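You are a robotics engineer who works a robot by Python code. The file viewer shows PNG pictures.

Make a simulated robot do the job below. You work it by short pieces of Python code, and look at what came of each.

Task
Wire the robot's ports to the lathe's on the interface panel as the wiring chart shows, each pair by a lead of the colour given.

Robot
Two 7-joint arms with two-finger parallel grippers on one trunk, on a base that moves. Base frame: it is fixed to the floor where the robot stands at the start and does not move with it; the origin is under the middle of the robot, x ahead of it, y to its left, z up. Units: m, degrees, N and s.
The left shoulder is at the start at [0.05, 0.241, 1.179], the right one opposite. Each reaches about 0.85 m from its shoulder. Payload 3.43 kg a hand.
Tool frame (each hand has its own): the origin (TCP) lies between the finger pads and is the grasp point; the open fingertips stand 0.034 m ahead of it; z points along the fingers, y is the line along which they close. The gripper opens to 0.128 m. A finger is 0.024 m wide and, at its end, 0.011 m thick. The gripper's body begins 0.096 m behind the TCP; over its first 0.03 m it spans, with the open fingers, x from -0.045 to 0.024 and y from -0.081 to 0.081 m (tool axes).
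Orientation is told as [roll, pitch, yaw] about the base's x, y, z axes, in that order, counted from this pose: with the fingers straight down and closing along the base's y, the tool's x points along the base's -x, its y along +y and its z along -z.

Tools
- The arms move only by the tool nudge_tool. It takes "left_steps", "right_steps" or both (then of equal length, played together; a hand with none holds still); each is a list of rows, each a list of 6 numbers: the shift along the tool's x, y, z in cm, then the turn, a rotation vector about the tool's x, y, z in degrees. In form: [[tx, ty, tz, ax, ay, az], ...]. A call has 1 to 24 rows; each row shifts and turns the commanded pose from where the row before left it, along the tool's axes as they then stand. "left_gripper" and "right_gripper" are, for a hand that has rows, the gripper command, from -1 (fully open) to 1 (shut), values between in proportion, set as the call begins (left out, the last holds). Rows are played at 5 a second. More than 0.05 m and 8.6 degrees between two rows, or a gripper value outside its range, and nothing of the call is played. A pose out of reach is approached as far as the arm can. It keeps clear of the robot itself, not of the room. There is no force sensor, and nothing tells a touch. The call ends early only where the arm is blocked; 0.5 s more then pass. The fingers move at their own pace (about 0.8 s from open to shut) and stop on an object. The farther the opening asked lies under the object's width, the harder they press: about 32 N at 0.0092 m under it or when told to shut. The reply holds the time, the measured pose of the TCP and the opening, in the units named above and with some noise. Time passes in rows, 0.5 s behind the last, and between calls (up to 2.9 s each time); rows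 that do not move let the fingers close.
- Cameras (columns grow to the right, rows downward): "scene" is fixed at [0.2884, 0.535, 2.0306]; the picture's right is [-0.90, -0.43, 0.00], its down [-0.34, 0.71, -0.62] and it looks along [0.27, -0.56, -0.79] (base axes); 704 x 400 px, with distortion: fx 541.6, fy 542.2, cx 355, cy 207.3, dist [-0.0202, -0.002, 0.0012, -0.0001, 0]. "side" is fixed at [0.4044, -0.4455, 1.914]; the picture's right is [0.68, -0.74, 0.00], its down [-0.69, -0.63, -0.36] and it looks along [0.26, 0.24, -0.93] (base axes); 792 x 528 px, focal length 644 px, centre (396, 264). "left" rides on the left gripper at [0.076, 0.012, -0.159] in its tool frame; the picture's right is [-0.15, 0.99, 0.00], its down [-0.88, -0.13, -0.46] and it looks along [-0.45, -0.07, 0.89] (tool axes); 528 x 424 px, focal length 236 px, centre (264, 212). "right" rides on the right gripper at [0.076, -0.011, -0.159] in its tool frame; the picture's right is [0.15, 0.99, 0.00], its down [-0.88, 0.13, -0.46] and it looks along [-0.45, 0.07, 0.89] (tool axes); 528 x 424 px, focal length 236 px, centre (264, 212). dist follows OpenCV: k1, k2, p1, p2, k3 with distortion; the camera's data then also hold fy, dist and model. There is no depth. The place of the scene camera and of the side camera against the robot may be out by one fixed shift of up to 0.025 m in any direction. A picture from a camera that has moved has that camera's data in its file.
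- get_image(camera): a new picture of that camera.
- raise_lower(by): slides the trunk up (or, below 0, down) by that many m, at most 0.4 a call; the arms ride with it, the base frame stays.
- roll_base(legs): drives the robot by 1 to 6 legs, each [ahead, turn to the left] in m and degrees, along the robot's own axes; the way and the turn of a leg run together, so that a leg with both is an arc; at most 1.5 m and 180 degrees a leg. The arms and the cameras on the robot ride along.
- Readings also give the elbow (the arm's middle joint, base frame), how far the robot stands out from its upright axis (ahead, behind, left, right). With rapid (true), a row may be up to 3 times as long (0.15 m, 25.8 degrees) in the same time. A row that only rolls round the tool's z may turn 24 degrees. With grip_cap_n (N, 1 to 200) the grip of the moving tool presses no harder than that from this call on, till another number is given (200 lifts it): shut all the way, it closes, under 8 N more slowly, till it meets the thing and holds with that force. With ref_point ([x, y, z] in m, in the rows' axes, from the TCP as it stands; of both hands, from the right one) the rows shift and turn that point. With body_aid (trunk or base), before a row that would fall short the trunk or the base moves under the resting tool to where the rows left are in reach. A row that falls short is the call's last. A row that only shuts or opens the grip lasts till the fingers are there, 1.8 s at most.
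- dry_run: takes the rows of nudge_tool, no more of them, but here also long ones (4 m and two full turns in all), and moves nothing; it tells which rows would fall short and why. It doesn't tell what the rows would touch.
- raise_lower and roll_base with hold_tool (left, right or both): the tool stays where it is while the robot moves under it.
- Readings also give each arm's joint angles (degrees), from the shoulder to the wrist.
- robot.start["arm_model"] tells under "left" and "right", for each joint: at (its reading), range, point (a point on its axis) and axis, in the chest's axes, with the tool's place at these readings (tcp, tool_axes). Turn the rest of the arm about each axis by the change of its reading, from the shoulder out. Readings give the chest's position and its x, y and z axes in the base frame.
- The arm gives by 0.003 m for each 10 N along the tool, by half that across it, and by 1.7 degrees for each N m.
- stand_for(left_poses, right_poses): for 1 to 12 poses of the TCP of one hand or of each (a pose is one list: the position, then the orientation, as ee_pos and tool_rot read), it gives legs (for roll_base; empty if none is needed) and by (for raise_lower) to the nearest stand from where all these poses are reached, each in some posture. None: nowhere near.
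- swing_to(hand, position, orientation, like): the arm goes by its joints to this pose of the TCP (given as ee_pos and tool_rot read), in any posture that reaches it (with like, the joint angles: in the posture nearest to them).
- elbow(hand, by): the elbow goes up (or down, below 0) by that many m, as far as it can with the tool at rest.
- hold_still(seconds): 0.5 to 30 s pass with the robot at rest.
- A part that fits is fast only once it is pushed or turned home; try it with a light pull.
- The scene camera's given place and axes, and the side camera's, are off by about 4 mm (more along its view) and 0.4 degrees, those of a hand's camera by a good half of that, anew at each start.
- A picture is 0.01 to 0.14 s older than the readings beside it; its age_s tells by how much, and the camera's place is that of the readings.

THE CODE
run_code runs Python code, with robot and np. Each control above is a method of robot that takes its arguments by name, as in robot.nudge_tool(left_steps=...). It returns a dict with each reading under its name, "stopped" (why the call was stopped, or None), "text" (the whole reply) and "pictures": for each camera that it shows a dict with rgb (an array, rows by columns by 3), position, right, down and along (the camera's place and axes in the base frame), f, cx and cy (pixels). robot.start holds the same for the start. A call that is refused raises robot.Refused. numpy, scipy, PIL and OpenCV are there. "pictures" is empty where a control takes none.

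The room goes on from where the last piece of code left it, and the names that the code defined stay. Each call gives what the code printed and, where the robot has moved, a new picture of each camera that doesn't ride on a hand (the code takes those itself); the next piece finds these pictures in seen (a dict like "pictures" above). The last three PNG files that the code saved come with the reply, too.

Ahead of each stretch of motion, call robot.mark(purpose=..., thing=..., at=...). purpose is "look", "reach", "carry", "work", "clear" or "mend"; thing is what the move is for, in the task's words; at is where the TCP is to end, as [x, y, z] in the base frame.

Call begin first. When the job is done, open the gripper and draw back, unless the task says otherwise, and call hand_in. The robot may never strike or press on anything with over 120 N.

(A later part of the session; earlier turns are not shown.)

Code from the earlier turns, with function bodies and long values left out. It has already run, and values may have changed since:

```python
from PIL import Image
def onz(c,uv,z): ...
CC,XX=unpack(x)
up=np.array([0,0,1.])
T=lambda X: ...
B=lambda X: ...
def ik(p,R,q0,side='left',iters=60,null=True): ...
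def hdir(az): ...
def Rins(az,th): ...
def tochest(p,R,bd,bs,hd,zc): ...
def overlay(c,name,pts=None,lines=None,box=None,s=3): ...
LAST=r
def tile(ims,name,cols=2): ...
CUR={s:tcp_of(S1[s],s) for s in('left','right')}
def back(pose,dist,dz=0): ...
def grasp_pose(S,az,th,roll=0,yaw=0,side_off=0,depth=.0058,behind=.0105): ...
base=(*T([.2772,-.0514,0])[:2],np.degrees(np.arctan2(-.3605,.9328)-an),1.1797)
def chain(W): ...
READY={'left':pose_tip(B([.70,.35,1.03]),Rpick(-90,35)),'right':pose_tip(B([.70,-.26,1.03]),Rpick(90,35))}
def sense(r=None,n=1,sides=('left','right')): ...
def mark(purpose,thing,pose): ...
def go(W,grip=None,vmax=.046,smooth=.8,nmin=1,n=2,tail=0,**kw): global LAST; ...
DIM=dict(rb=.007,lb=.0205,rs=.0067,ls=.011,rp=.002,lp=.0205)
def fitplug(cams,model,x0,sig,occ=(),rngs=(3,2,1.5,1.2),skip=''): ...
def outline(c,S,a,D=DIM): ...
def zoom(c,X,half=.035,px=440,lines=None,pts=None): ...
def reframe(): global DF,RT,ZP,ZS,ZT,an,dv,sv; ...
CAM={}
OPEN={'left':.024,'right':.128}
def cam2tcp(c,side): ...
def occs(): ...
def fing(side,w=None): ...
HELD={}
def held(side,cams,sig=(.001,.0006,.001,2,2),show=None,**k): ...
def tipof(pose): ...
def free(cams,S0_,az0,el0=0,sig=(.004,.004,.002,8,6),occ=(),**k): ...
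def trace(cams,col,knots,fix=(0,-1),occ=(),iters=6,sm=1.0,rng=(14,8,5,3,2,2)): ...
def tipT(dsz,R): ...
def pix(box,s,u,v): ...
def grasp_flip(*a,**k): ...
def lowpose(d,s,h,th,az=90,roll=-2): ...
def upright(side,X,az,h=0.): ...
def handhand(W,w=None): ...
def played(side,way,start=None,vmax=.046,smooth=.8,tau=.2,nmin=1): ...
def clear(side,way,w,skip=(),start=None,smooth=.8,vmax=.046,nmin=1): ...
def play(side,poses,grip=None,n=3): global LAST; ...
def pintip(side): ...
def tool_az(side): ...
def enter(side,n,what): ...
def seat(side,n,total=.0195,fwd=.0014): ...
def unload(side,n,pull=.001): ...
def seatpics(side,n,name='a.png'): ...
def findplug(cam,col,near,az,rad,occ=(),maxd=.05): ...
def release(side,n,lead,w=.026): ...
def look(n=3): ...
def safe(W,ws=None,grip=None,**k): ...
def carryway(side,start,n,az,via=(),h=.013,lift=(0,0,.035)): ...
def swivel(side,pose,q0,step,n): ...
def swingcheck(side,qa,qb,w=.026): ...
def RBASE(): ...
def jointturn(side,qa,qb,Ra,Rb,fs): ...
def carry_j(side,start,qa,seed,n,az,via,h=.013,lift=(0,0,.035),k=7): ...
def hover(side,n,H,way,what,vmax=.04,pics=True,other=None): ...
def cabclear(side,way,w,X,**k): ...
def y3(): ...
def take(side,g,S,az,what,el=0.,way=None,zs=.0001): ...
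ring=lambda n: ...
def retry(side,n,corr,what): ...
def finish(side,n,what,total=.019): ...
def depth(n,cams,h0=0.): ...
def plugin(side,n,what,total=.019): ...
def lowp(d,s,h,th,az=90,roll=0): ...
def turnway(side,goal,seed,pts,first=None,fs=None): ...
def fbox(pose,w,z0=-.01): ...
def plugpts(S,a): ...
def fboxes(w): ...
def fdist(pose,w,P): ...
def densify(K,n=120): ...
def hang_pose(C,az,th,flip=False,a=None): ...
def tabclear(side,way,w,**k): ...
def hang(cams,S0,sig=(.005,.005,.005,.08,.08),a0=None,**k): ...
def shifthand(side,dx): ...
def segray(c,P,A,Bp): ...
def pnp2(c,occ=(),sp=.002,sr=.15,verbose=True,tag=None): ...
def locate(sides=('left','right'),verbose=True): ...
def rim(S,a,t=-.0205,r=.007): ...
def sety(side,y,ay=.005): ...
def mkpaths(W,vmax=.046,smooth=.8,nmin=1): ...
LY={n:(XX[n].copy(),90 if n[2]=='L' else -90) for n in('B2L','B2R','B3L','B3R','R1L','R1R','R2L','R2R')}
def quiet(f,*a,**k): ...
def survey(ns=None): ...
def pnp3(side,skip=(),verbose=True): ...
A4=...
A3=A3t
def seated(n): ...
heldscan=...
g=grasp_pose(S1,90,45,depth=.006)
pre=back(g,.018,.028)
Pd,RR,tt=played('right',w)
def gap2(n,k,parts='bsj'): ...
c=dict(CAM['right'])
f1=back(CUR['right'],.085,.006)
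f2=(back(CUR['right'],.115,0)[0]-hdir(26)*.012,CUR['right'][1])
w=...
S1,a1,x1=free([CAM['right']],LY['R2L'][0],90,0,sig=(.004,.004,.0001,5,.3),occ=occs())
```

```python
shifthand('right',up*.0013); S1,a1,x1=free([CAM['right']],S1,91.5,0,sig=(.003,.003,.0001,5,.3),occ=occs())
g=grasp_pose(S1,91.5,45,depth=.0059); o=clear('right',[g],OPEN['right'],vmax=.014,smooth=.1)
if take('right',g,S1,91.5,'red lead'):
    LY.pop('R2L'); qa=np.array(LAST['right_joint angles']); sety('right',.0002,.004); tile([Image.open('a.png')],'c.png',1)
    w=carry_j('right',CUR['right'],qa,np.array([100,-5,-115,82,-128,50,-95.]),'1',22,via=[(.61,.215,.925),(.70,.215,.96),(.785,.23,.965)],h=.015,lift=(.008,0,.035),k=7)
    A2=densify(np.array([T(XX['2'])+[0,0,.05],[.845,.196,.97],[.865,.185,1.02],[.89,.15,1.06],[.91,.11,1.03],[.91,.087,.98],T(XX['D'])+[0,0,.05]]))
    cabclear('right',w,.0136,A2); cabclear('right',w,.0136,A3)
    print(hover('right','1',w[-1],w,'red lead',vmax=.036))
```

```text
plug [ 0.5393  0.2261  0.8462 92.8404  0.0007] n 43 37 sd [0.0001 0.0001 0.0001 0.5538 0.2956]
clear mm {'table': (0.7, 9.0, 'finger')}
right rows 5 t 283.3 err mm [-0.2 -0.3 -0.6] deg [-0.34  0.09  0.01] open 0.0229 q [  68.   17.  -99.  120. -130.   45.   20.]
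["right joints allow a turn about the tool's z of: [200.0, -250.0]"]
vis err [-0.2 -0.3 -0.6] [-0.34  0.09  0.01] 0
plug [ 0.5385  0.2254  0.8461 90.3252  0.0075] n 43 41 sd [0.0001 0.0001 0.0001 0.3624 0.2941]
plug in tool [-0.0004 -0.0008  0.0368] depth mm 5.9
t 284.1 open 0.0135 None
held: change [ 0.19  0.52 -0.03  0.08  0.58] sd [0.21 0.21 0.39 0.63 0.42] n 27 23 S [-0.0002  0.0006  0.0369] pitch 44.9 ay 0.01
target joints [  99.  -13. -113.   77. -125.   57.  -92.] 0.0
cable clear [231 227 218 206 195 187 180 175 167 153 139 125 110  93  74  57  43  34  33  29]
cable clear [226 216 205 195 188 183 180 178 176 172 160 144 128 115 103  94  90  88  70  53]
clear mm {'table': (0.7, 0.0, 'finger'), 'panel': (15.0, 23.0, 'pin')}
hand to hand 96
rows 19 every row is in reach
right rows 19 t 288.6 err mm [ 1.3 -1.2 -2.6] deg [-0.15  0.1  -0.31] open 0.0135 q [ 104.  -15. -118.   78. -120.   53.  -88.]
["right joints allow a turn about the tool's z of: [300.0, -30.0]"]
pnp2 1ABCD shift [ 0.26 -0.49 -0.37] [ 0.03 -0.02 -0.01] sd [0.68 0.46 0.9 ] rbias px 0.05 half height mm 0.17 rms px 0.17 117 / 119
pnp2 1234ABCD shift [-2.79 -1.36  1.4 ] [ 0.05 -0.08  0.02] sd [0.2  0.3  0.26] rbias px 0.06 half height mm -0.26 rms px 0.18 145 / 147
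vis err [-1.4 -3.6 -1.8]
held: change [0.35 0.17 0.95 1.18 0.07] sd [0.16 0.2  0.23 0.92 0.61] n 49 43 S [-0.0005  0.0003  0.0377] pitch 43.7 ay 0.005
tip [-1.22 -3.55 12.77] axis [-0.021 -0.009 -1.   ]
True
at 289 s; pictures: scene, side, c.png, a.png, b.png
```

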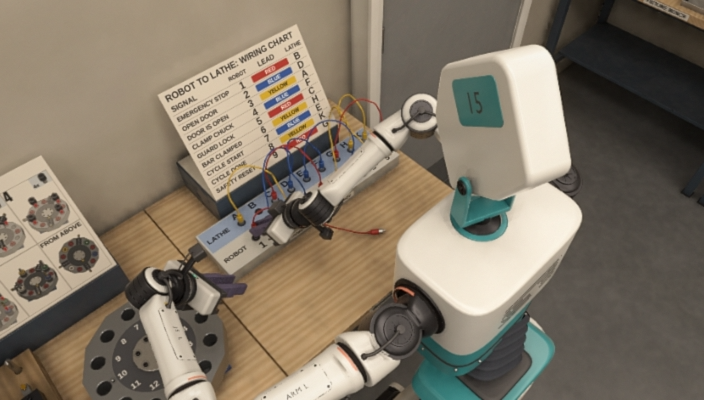

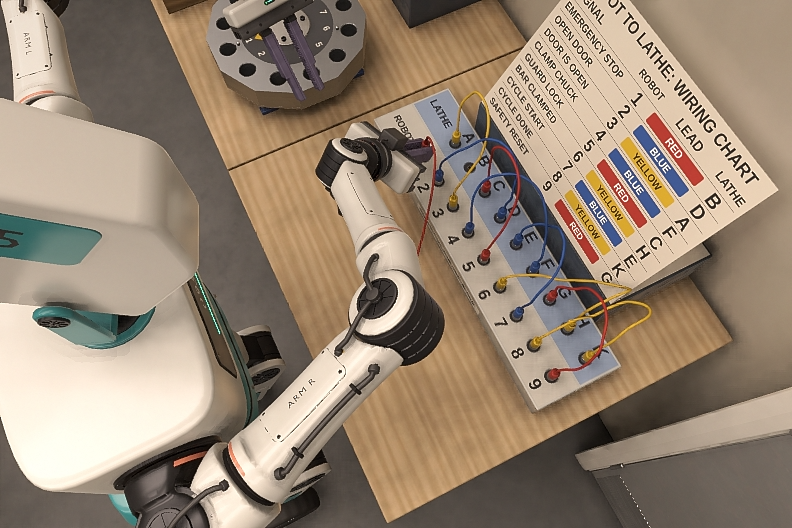

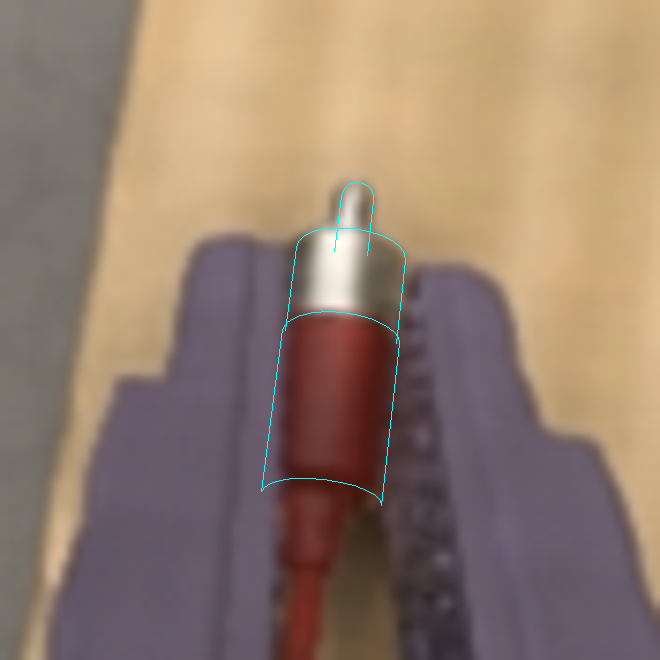

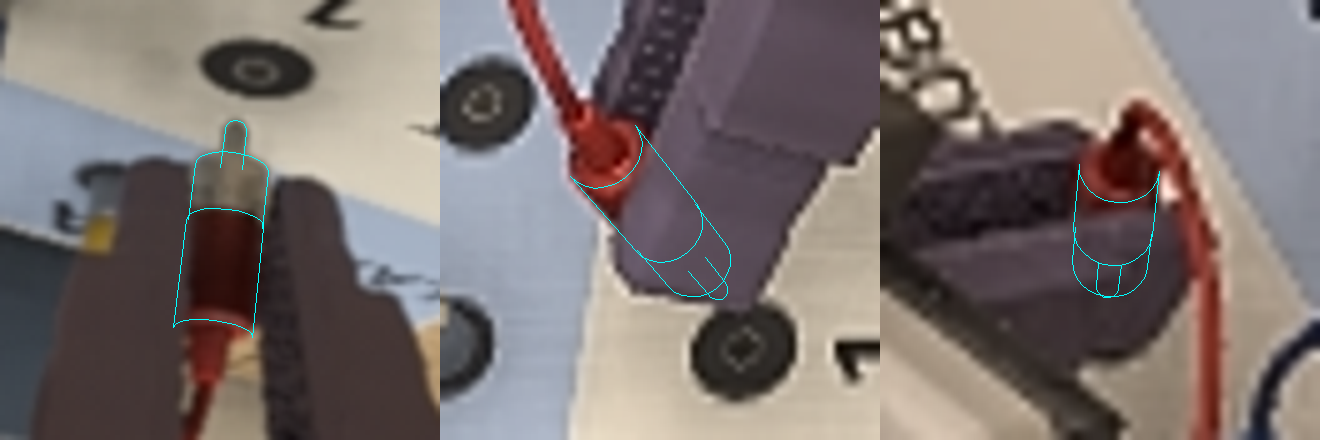

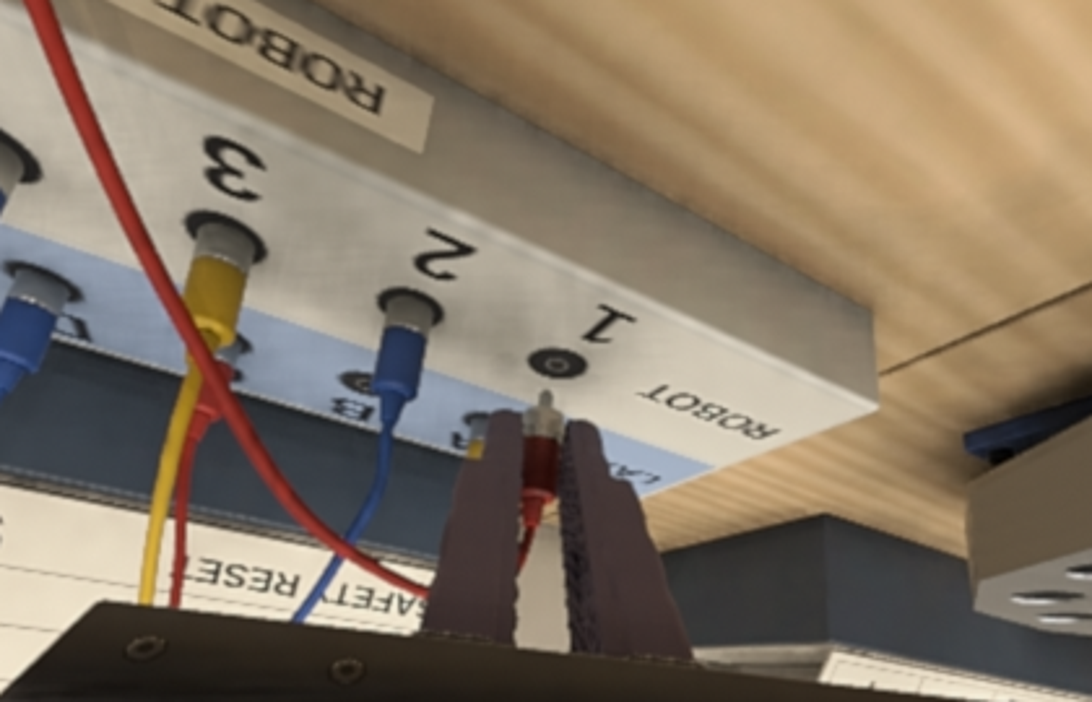

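```python
def refit(side,n,pitch,y,cams):
    sense(None,6); locate(verbose=False); look(8); S_,a_=HELD[side]; Cc=S_-a_*.0105; a0=np.array([np.cos(np.radians(pitch)),.004,np.sin(np.radians(pitch))]); a0/=np.linalg.norm(a0); HELD[side]=(Cc+a0*.0105,a0)
    S3,a3=held(side,[CAM[k] for k in cams],sig=(.001,.0004,.001,.8,.6)); t=HELD[side][0]+HELD[side][1]*DIM['lp']; print('tip',np.round(T(S3+a3*DIM['lp']-XX[n])*1e3,2),'y',round(t[1]*1e3,2)); sety(side,(t[1]+y)/2,.004)
refit('right','1',45,.0002,['right','left','side'])
print(plugin('right','1','red lead'))
```

```text
held: change [0.04 0.09 0.1  0.53 0.04] sd [0.16 0.21 0.22 0.64 0.5 ] n 50 44 S [-0.0006  0.0004  0.0379] pitch 44.5 ay 0.005
tip [-0.76 -3.29 12.72] y 0.48
lag mm [-0.4 -0.   1.6] deg [ 0.03 -0.3  -0.15] tip by hand pose [-0.12 -0.05 -2.3 ]
held: change [ 0.11 -0.16  0.03  0.19 -0.19] sd [0.16 0.19 0.23 1.34 0.61] n 37 34 S [-0.0005  0.0001  0.038 ] pitch 44.3 ay 0.001
pin tip - port 1 [-0.09 -0.33 -2.42] axis [-0.005 -0.009 -1.   ]
lag mm [-2.2 -0.5  9.5] deg [ 0.26 -0.86 -0.2 ] tip by hand pose [-0.15  0.14 -9.1 ]
held: change [-0.05 -0.1   0.21  0.16  0.16] sd [0.19 0.18 0.23 0.96 0.59] n 37 31 S [-0.0008  0.0002  0.038 ] pitch 44.3 ay 0.007
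pin tip - port 1 [-0.03  0.17 -9.04] axis [ 0.003  0.    -1.   ]
gap under sleeve 1 [('right', 0.56, 0.19, 17, 15)]
after pull: lag mm [-0.5  0.2 -1.1] deg [-0.02 -0.32 -0.15]
held: change [ 0.04 -0.06 -0.03 -0.01 -0.26] sd [0.19 0.18 0.23 0.96 0.59] n 37 29 S [-0.0007  0.0001  0.038 ] pitch 44.3 ay 0.002
pin tip - port 1 [-0.05 -0.08 -9.05] axis [-0.005 -0.009 -1.   ]
gap under sleeve 1 [('right', 0.76, 0.19, 17, 16)]
True
at 291 s; pictures: scene, side, a.png
```

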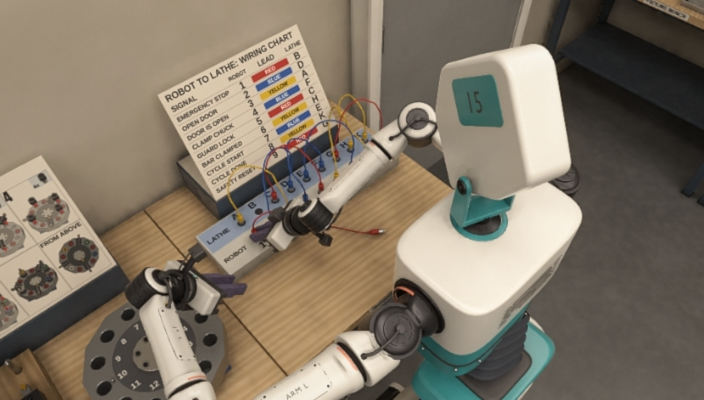

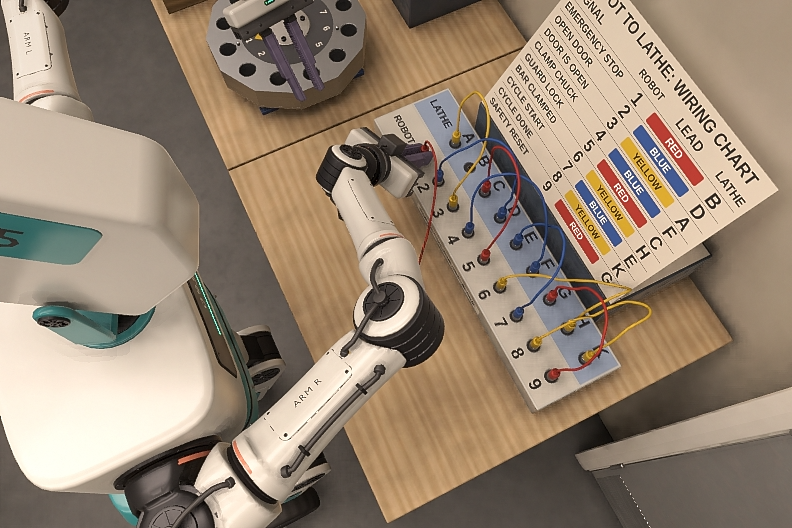

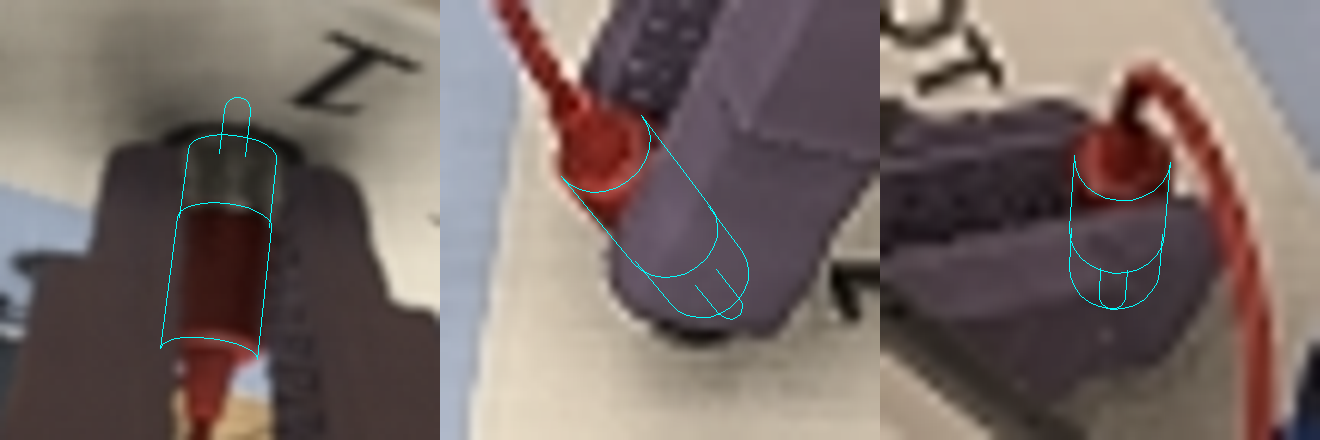

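```python
release('right','1','R2',w=.03); depth('1',['right']); look(8)
c=CAM['scene']; Xg=onz(c,np.array([373.5,231.5]),ZP); Xp=onz(c,np.array([387,231]),ZP); d_=T(Xp-Xg); az0=np.degrees(np.arctan2(d_[1],d_[0]))
S1,a1,x1=free([CAM['scene']],Xg+hdir(az0)*.0105,az0,0,sig=(.004,.004,.0002,10,1),occ=occs()); LY['R2R']=(S1,x1[3])
XB=densify(np.array([T(XX['1'])+[0,0,.052],[.84,.235,.962],[.825,.195,.96],[.795,.15,.925],[.75,.10,.88],[.70,.05,.855],T(S1-a1*.03)]))
g=grasp_pose(S1,x1[3],43,yaw=12,depth=.006,behind=.0095); pre=back(g,.018,.03)
wl=turnway('left',pre,np.array([75,10,-85,70,-75,70,-60.]),[(.675,.28,1.0),(.66,.17,.985),(.665,.07,.95)],fs=[.25,.55,.85])
END={'right':tipT([.70,-.24,1.01],Rins(10,48))}
wr=turnway('right',END['right'],np.array([90,50,-100,125,-140,55,-110.]),[(.755,.19,1.01),(.72,.05,1.025),(.705,-.11,1.02)],first=back(CUR['right'],.068,.012),fs=[.08,.36,.72])
W={'left':wl,'right':wr}; DELAY={'left':7}; ok=safe(W,ws={'left':.031,'right':.03}); DELAY={}
for nm,A_ in(('own',XB),('2D',A2),('3A',A3),('4F',A4)): print(nm); cabclear('left',wl+[g],.031,A_); cabclear('right',wr,.03,A_)
tile([zoom(CAM[k],B([.74,.12,.9]),.2,660,lines=[list(B(XB))]+outline(CAM[k],S1,a1)+fbox(g,.031)) for k in('side','scene')],'a.png',2)
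```

```text
t 292.2 open 0.0296 None
gap under sleeve 1 [('right', 0.7, 0.22, 26, 19)]
plug [   0.6556   -0.0128    0.8462 -133.1526   -0.2424] n 44 42 sd [0.0004 0.0003 0.0002 1.7164 0.9731]
left target joints [ 71.  26. -80.  89. -69.  71. -66.] 0.0
right target joints [ 105.   94.  -96.  144. -113.   66. -132.] 0.028
clear mm {}
clear mm {'panel': (4.9, 0.0, 'finger'), 'plug2': (19.7, 0.0, 'finger'), 'plug1': (6.5, 0.0, 'finger')}
hand to hand 92
rows 18 right hand would fall short: row 12, 13, 14 (row 12: joint 4 at its end (1 is at the shoulder); short by 0.042 m and 1.0 degrees; the last pose is in reach with the trunk moved by -0.05 m; with body_aid the robot looks for a place from which the rows are in reach)
own
cable clear [193 179 166 156 150 145 139 133 126 118 108 100  92  81  71  62  49  35  21  15]
cable clear [ 17  16  13  27  52  74  92 107 119 132 146 156 166 173 182 194 210 229 250 273]
2D
cable clear [228 210 194 180 169 161 156 154 151 135 116 100  91  84  78  78  88  99 103 103]
cable clear [ 23  27  29  42  63  85 105 122 140 161 184 202 215 231 250 270 292 315 339 365]
3A
cable clear [228 219 212 208 205 190 177 165 155 145 133 120 103  89  79  70  64  62  63  68]
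cable clear [ 61  74  78  80  84  90  99 112 129 143 159 177 198 222 247 272 299 326 354 382]
4F
cable clear [310 289 268 249 231 214 199 187 176 168 151 131 110  89  71  59  48  39  36  37]
cable clear [ 72  86 106 110 102  96  92  94 105 120 132 146 163 184 201 211 225 241 260 281]
at 292 s; pictures: scene, side, a.png
```

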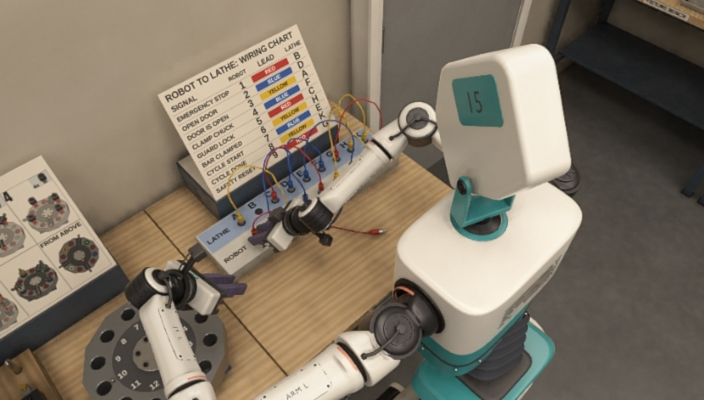

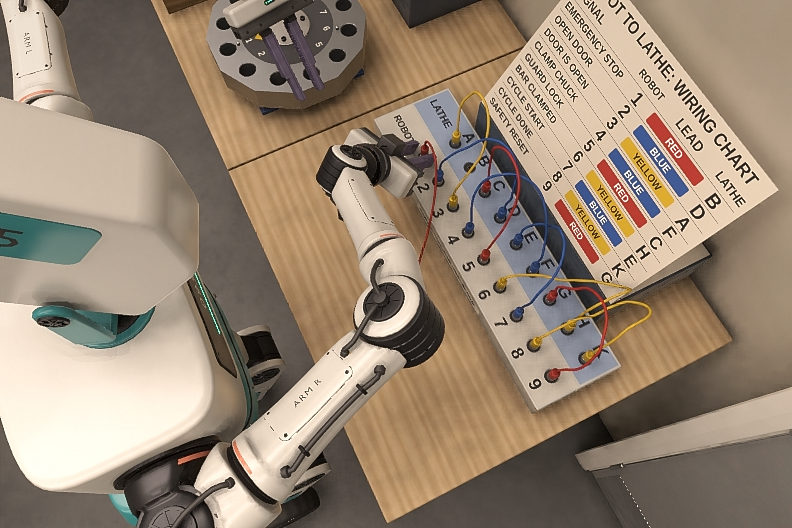

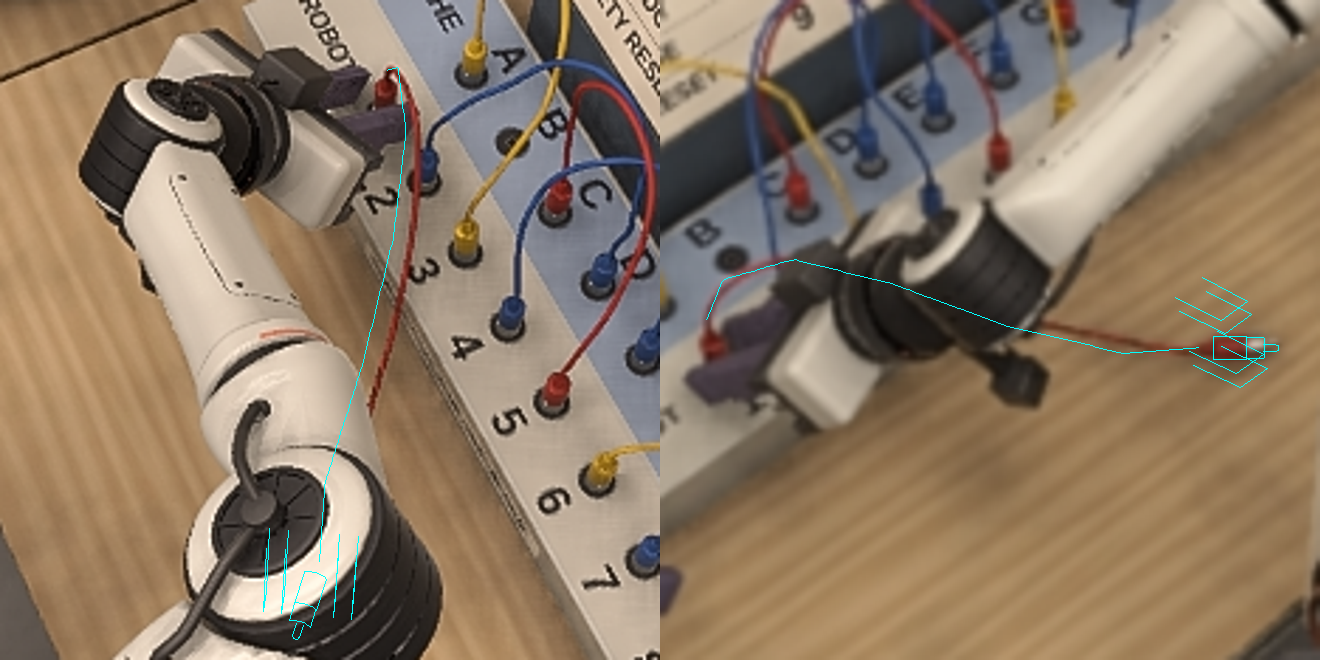

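```python
wr=turnway('right',READY['right'],np.array([80,80,-80,100,-56,80,-70.]),[(.755,.19,1.008),(.72,.05,1.022),(.70,-.13,1.02)],first=back(CUR['right'],.068,.012),fs=[.08,.36,.72])
W={'left':wl,'right':wr}; DELAY={'left':8}; ok=safe(W,ws={'left':.029,'right':.03}); cabclear('right',wr,.03,XB); cabclear('right',wr,.03,A4)
if ok:
    mark('reach','red lead',g); r=go(W,grip={'left':.029},n=3); OPEN['left']=r['left_opening']; locate(); look()
    S1,a1,x1=free([CAM['scene'],CAM['side'],CAM['left']],S1,x1[3],0,sig=(.005,.005,.0001,8,.3),occ=occs(),rngs=(6,4,3,2,1.5,1.2)); LY['R2R']=(S1,x1[3]); survey()
    S1,a1,x1=free([CAM['left']],LY['R2R'][0],LY['R2R'][1],0,sig=(.003,.003,.0001,5,.3),occ=occs())
    overlay(CAM['left'],'a.png',None,outline(CAM['left'],S1,a1)+fing('left'),None,2)
DELAY={}
```

```text
right target joints [ 83.  87. -77.  97. -54.  82. -71.] 0.0
clear mm {}
clear mm {'panel': (4.9, 0.0, 'finger'), 'plug2': (19.7, 0.0, 'finger'), 'plug1': (6.5, 0.0, 'finger')}
hand to hand 92
rows 21 every row is in reach
cable clear [ 17  15  21  53  79  93 102 113 126 139 154 169 177 188 203 221 243 271 301 333]
cable clear [ 72  93 110 102  96  95 100 104 105 114 129 149 170 181 197 213 236 264 297 332]
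left rows 21 t 296.9 err mm [-0.4  1.1 -1.2] deg [ 0.11  0.36 -0.24] open 0.0296 q [  88.   25. -104.   88.  -48.   57.  -76.]
right rows 21 t 296.9 err mm [3.  1.1 0.6] deg [0.39 0.43 0.05] open 0.0296 q [ 96.  87. -92.  97. -53.  82. -71.]
["left joints allow a turn about the tool's z of: [100.0, -280.0]", "right joints allow a turn about the tool's z of: [240.0, -100.0]"]
pnp2 789 shift [1.52 0.3  0.66] [-0.03 -0.04  0.02] sd [0.6  0.43 0.72] rbias px 0.15 half height mm 0.11 rms px 0.16 60 / 63
pnp2 56789EFGHK shift [-0.05  0.47  0.3 ] [ 0.   -0.01  0.01] sd [0.47 0.45 0.62] rbias px -0.17 half height mm 0.42 rms px 0.11 202 / 210
plug [   0.6559   -0.0132    0.8462 -130.5102   -0.071 ] n 125 115 sd [0.0001 0.0001 0.0001 0.4742 0.294 ]
R2R [   0.656    -0.0131 -130.9587] 81 76 | 
plug [   0.6559   -0.0135    0.8462 -129.7221   -0.0289] n 44 39 sd [0.0002 0.0002 0.0001 0.6589 0.2975]
at 297 s; pictures: scene, side, a.png
```

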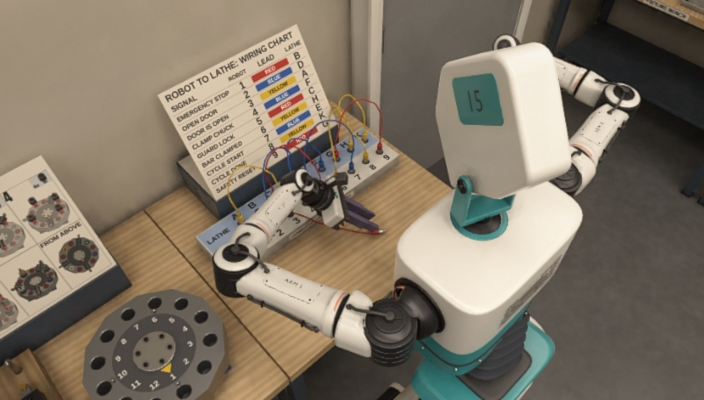

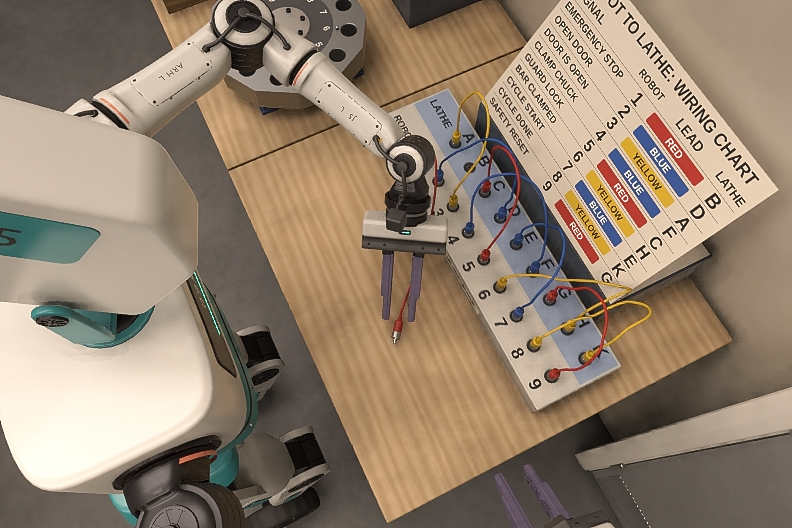

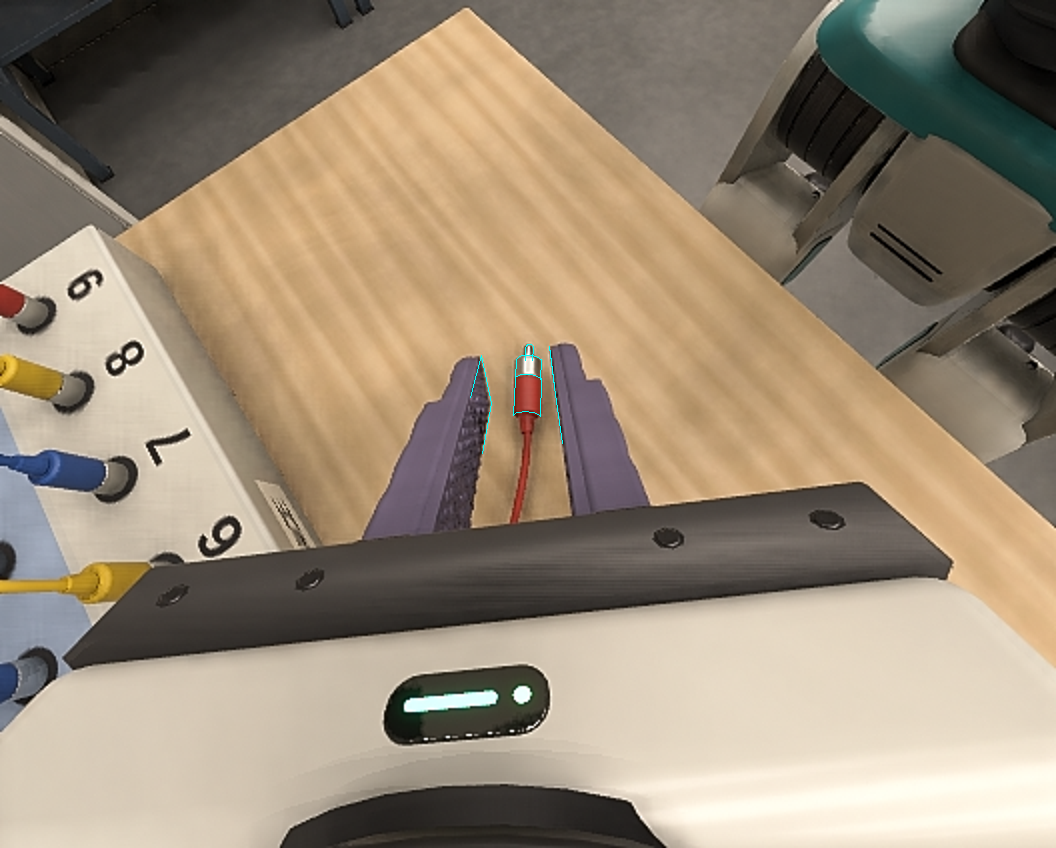

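```python
A2=trace([CAM['side'],CAM['scene']],'b',[T(XX['2'])+[0,0,.052],[.852,.196,.97],[.88,.19,1.015],[.915,.15,1.055],[.925,.11,1.03],[.915,.087,.98],T(XX['D'])+[0,0,.052]],occ=occs(),rng=(8,5,3,2,2)); print(np.round(A2[::7],3))
g=grasp_pose(S1,-130,44,yaw=8,depth=.006,behind=.0098); o=clear('left',[g],OPEN['left'],vmax=.014,smooth=.1)
if take('left',g,S1,-130,'red lead'):
    LY.pop('R2R'); qa=np.array(LAST['left_joint angles']); keep=CUR['left']; CUR['left']=cam2tcp(CAM['left'],'left'); heldscan('left'); CUR['left']=keep; sety('left',-.0002,.002)
    H=upright('left',XX['B'],-27,.014); qb,e,m=ik(*tochest(*H,*base),np.array([100,35,-115,100,-130,40,-115.]),'left',null=False); print(np.round(qb),e)
    pts=[T(tipof(CUR['left']))+[.003,.006,.035],(.68,.075,.935),(.715,.185,.975),(.765,.252,.98),(.805,.246,.972),(.845,.226,.962),(.882,.206,.948)]; fs=[.03,.28,.6,.9,.99,1,1]
    w=[tipT(p,R) for p,R in zip(pts,jointturn('left',qa,qb,CUR['left'][1],H[1],fs))]+[H]
    ok=safe({'left':w},vmax=.036); cabclear('left',w,.0136,A2); cabclear('left',w,.0136,A3)
    Hs=upright('left',XX['B'],-27,-.0095)
    for n in('1','2','A','C'): print(n,[round(fdist(Hs,w_,seated(n))*1e3,1) for w_ in(.0136,.022)])
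    tile([zoom(CAM[k],B([.88,.17,.98]),.15,660,lines=[list(B(A2))]) for k in('side','scene')],'b.png',2)
```

```text
length 0.393 seen [54, 20]
[[0.842 0.194 0.935]
 [0.871 0.201 0.987]
 [0.892 0.194 1.036]
 [0.902 0.177 1.067]
 [0.903 0.156 1.071]
 [0.911 0.143 1.047]
 [0.935 0.143 1.006]
 [0.945 0.132 0.983]
 [0.929 0.103 0.987]
 [0.909 0.079 0.98 ]]
clear mm {'table': (0.7, 9.0, 'finger')}
left rows 5 t 298.2 err mm [-2.4 -0.2  0.3] deg [ 0.08 -0.16  0.15] open 0.0296 q [  83.   22. -105.   86.  -50.   54.  -78.]
["left joints allow a turn about the tool's z of: [100.0, -290.0]"]
vis err [-0.9  0.7  0.7] [ 0.08 -0.19  0.18] 1
plug [   0.6568   -0.0138    0.8462 -130.1471   -0.0652] n 43 37 sd [0.0001 0.0001 0.0001 0.4245 0.2969]
plug in tool [-0.0005  0.0004  0.0363] depth mm 6.0
t 299.2 open 0.0138 None
held: change [ 0.3  -0.01 -0.01 -0.23 -0.09] sd [0.21 0.14 0.39 0.63 0.38] n 31 28 S [-0.0002 -0.      0.0366] pitch 44.3 ay -0.002
[(27, [-0.0, 0.0]), (27, [-0.0, 0.0]), (26, [-0.0, -0.0]), (23, [0.0, -0.1])]
[ 102.   45. -119.  103. -125.   32. -125.] 3.151917494333886e-16
clear mm {'table': (0.7, 0.0, 'finger'), 'panel': (14.0, 24.0, 'pin'), 'plug2': (12.2, 18.8, 'finger')}
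hand to hand 291
rows 20 every row is in reach
cable clear [100 105 119 120 127 139 146 150 137 126 118 111 105 101  94  76  47  12  -2  -6]
cable clear [ 66  71  82  96 107 118 129 132 127 125 124 123 122 123 122 105  75  47  34  30]
1 [np.float64(21.6), np.float64(21.6)]
2 [np.float64(6.3), np.float64(4.3)]
A [np.float64(23.6), np.float64(20.1)]
C [np.float64(30.4), np.float64(26.9)]
at 299 s; pictures: scene, side, a.png, b.png
```

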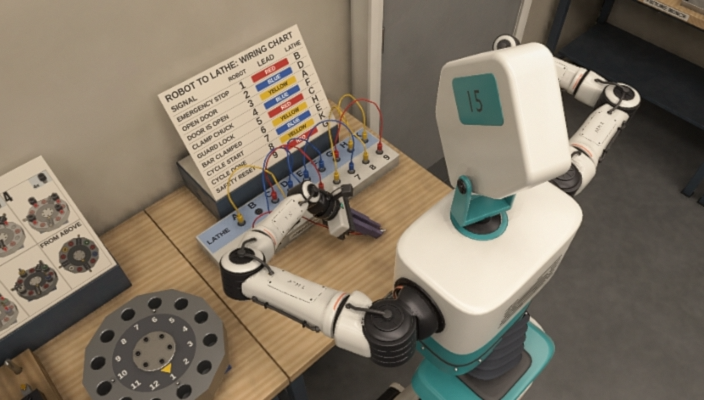

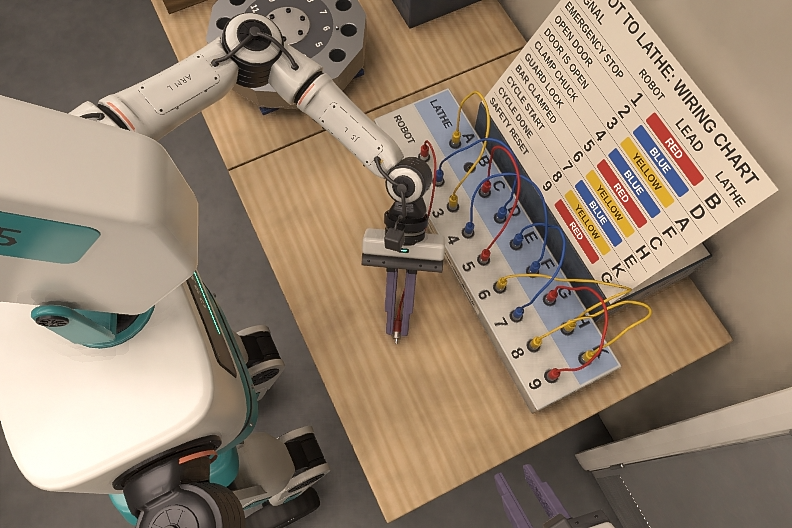

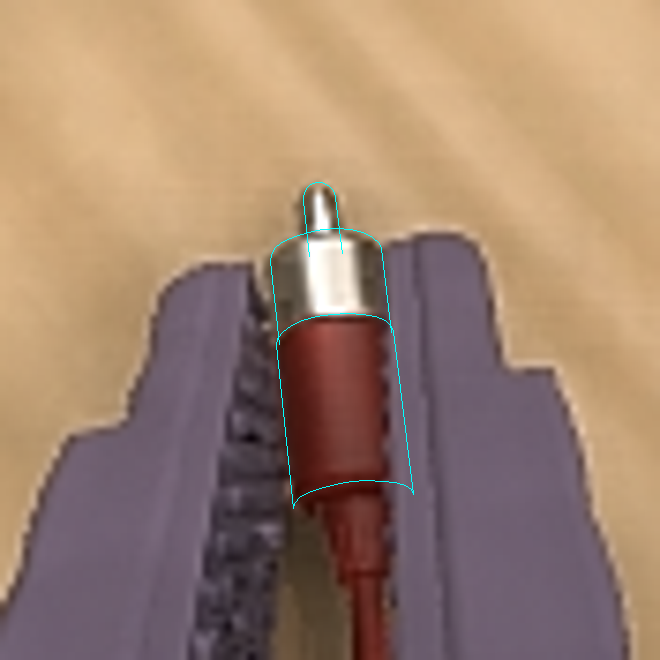

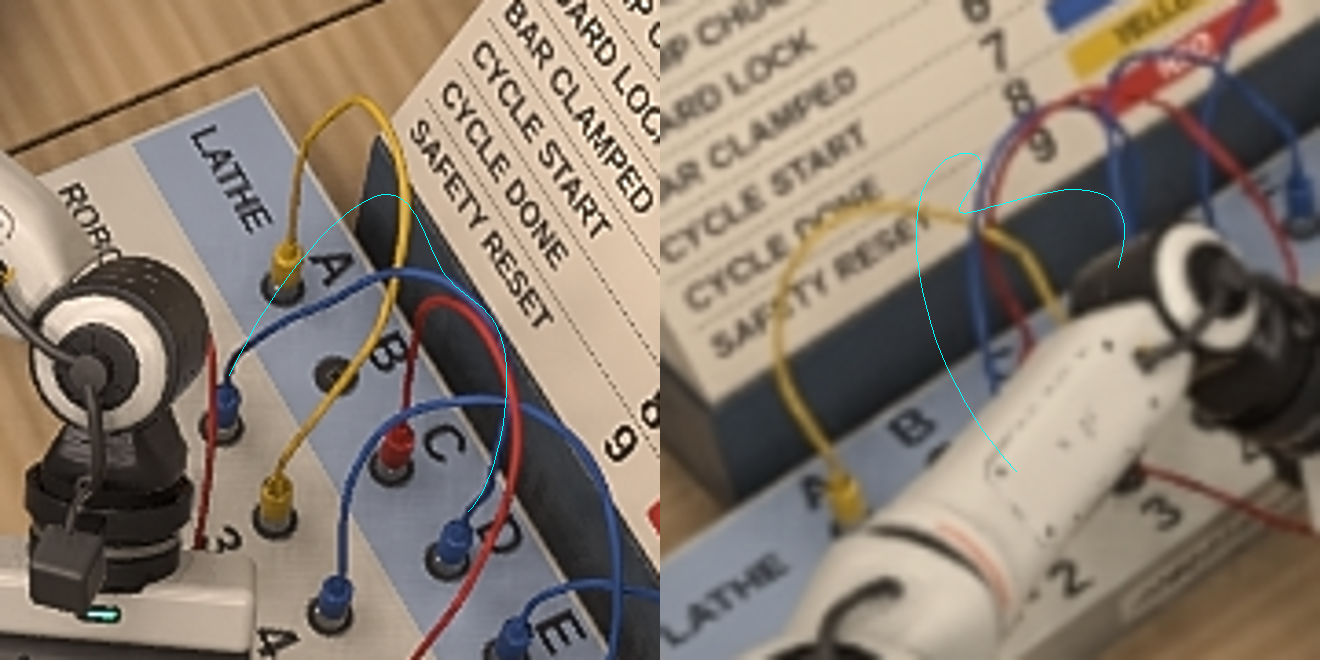

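```python
print(hover('left','B',H,w,'red lead',vmax=.036))
```

```text
clear mm {'table': (0.7, 0.0, 'finger'), 'panel': (14.0, 24.0, 'pin'), 'plug2': (12.2, 18.8, 'finger')}
hand to hand 291
rows 20 every row is in reach
left rows 20 t 303.6 err mm [-3.4 -0.4  1.5] deg [ 0.03 -0.29  0.22] open 0.0137 q [ 100.   46. -117.  104. -126.   34. -126.]
["left joints allow a turn about the tool's z of: [80.0, -360.0]"]
pnp2 123456ABCDE shift [ 0.04 -0.05 -0.38] [-0.06 -0.05  0.02] sd [0.18 0.09 0.25] rbias px 0.17 half height mm -0.06 rms px 0.15 210 / 217
pnp2 56789EFGHK shift [-0.12  0.53 -0.36] [ 0.05  0.03 -0.06] sd [0.46 0.44 0.61] rbias px -0.17 half height mm 0.36 rms px 0.1 206 / 210
vis err [-3.9 -0.  -0.3]
held: change [-0.11 -0.12  0.41 -0.3  -0.73] sd [0.19 0.23 0.27 0.95 0.62] n 45 35 S [-0.0007 -0.0005  0.0368] pitch 44.6 ay -0.011
tip [-3.38 -0.61 13.94] axis [ 0.003 -0.013 -1.   ]
True
at 304 s; pictures: scene, side, a.png, b.png
```

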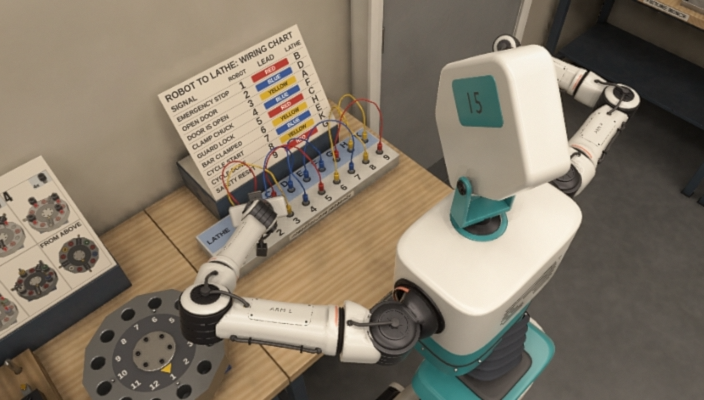

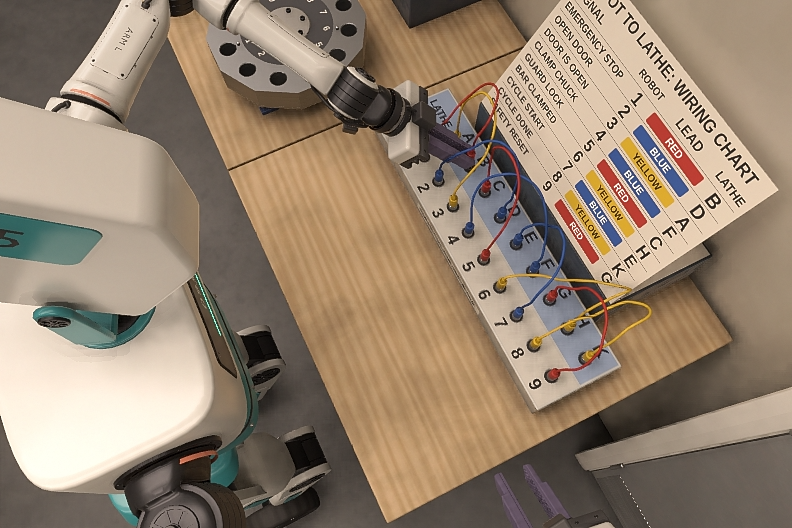

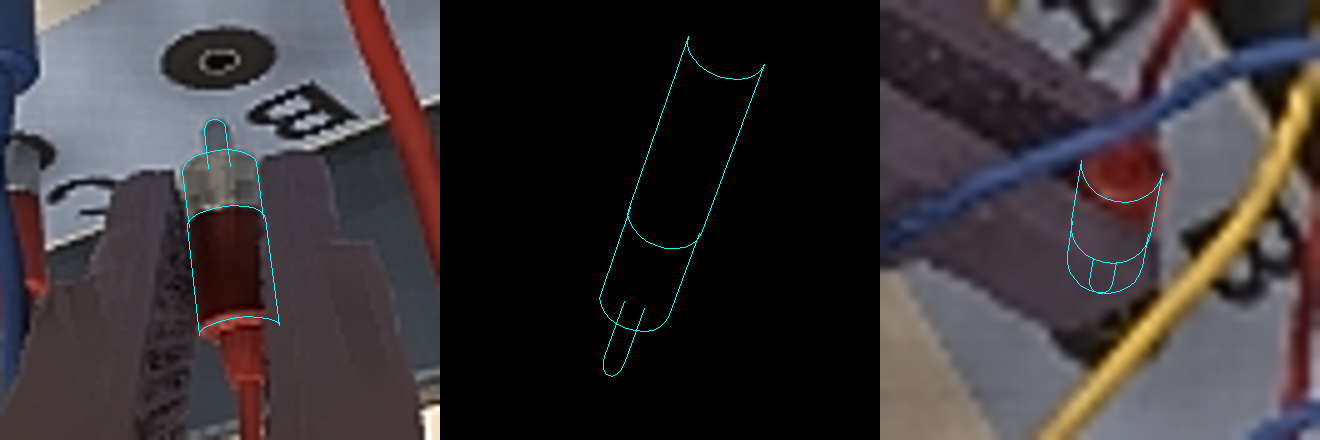

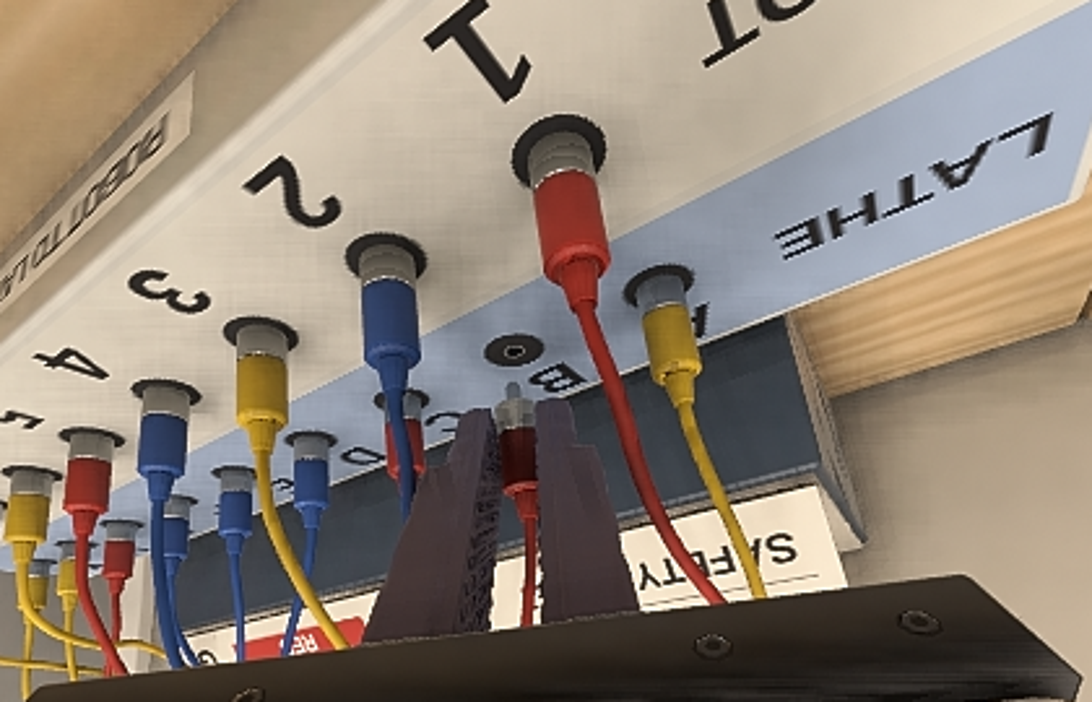

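```python
refit('left','B',44.3,-.0002,['left','side'])
for n in('A','1','2','3','4','5','C','D','E'): depth(n,['left'])
print(plugin('left','B','red lead'))
```

```text
held: change [ 0.03 -0.15  0.06 -0.09 -0.43] sd [0.2  0.23 0.28 0.64 0.53] n 42 31 S [-0.0007 -0.0006  0.0368] pitch 44.4 ay -0.004
tip [-3.42 -0.49 13.94] y -0.64
gap under sleeve A [('left', 0.23, 0.2, 27, 18)]
gap under sleeve 1 [('left', 0.01, 0.23, 27, 21)]
gap under sleeve 2 [('left', -0.0, 0.19, 26, 22)]
gap under sleeve 3 [('left', -0.77, 0.25, 27, 17)]
gap under sleeve 4 [('left', 0.27, 0.17, 27, 22)]
gap under sleeve 5 [('left', 0.16, 0.16, 27, 25)]
gap under sleeve C [('left', -0.1, 0.22, 25, 24)]
gap under sleeve D [('left', 0.2, 0.22, 27, 24)]
gap under sleeve E [('left', 0.13, 0.24, 26, 25)]
lag mm [-0.   0.2  2.2] deg [-0.18 -0.07 -0.02] tip by hand pose [ 0.01  0.07 -1.77]
held: change [ 0.27 -0.02  0.29  0.37 -0.21] sd [0.18 0.23 0.26 1.22 0.63] n 32 29 S [-0.0006 -0.0006  0.0372] pitch 44.0 ay 0.0
pin tip - port B [ 0.03 -0.09 -2.04] axis [ 0.    -0.002 -1.   ]
lag mm [-1.6  0.7  9. ] deg [-0.3  -0.74 -0.1 ] tip by hand pose [ 0.19 -0.19 -9.6 ]
held: change [-0.05  0.13 -0.03  0.05 -0.16] sd [0.21 0.21 0.26 0.95 0.55] n 28 25 S [-0.0007 -0.0004  0.0368] pitch 44.3 ay 0.001
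pin tip - port B [ 0.16 -0.13 -9.55] axis [ 0.017 -0.006 -1.   ]
gap under sleeve B [('left', -0.2, 0.18, 11, 10)]
after pull: lag mm [ 0.1  0.  -1. ] deg [-0.15 -0.02 -0.07]
held: change [ 0.08 -0.02  0.15  0.07 -0.33] sd [0.22 0.22 0.29 0.97 0.59] n 28 24 S [-0.0007 -0.0005  0.0369] pitch 44.3 ay -0.005
pin tip - port B [ 0.03 -0.27 -9.6 ] axis [ 0.001 -0.008 -1.   ]
gap under sleeve B [('left', -0.03, 0.21, 11, 10)]
True
at 307 s; pictures: scene, side, a.png
```

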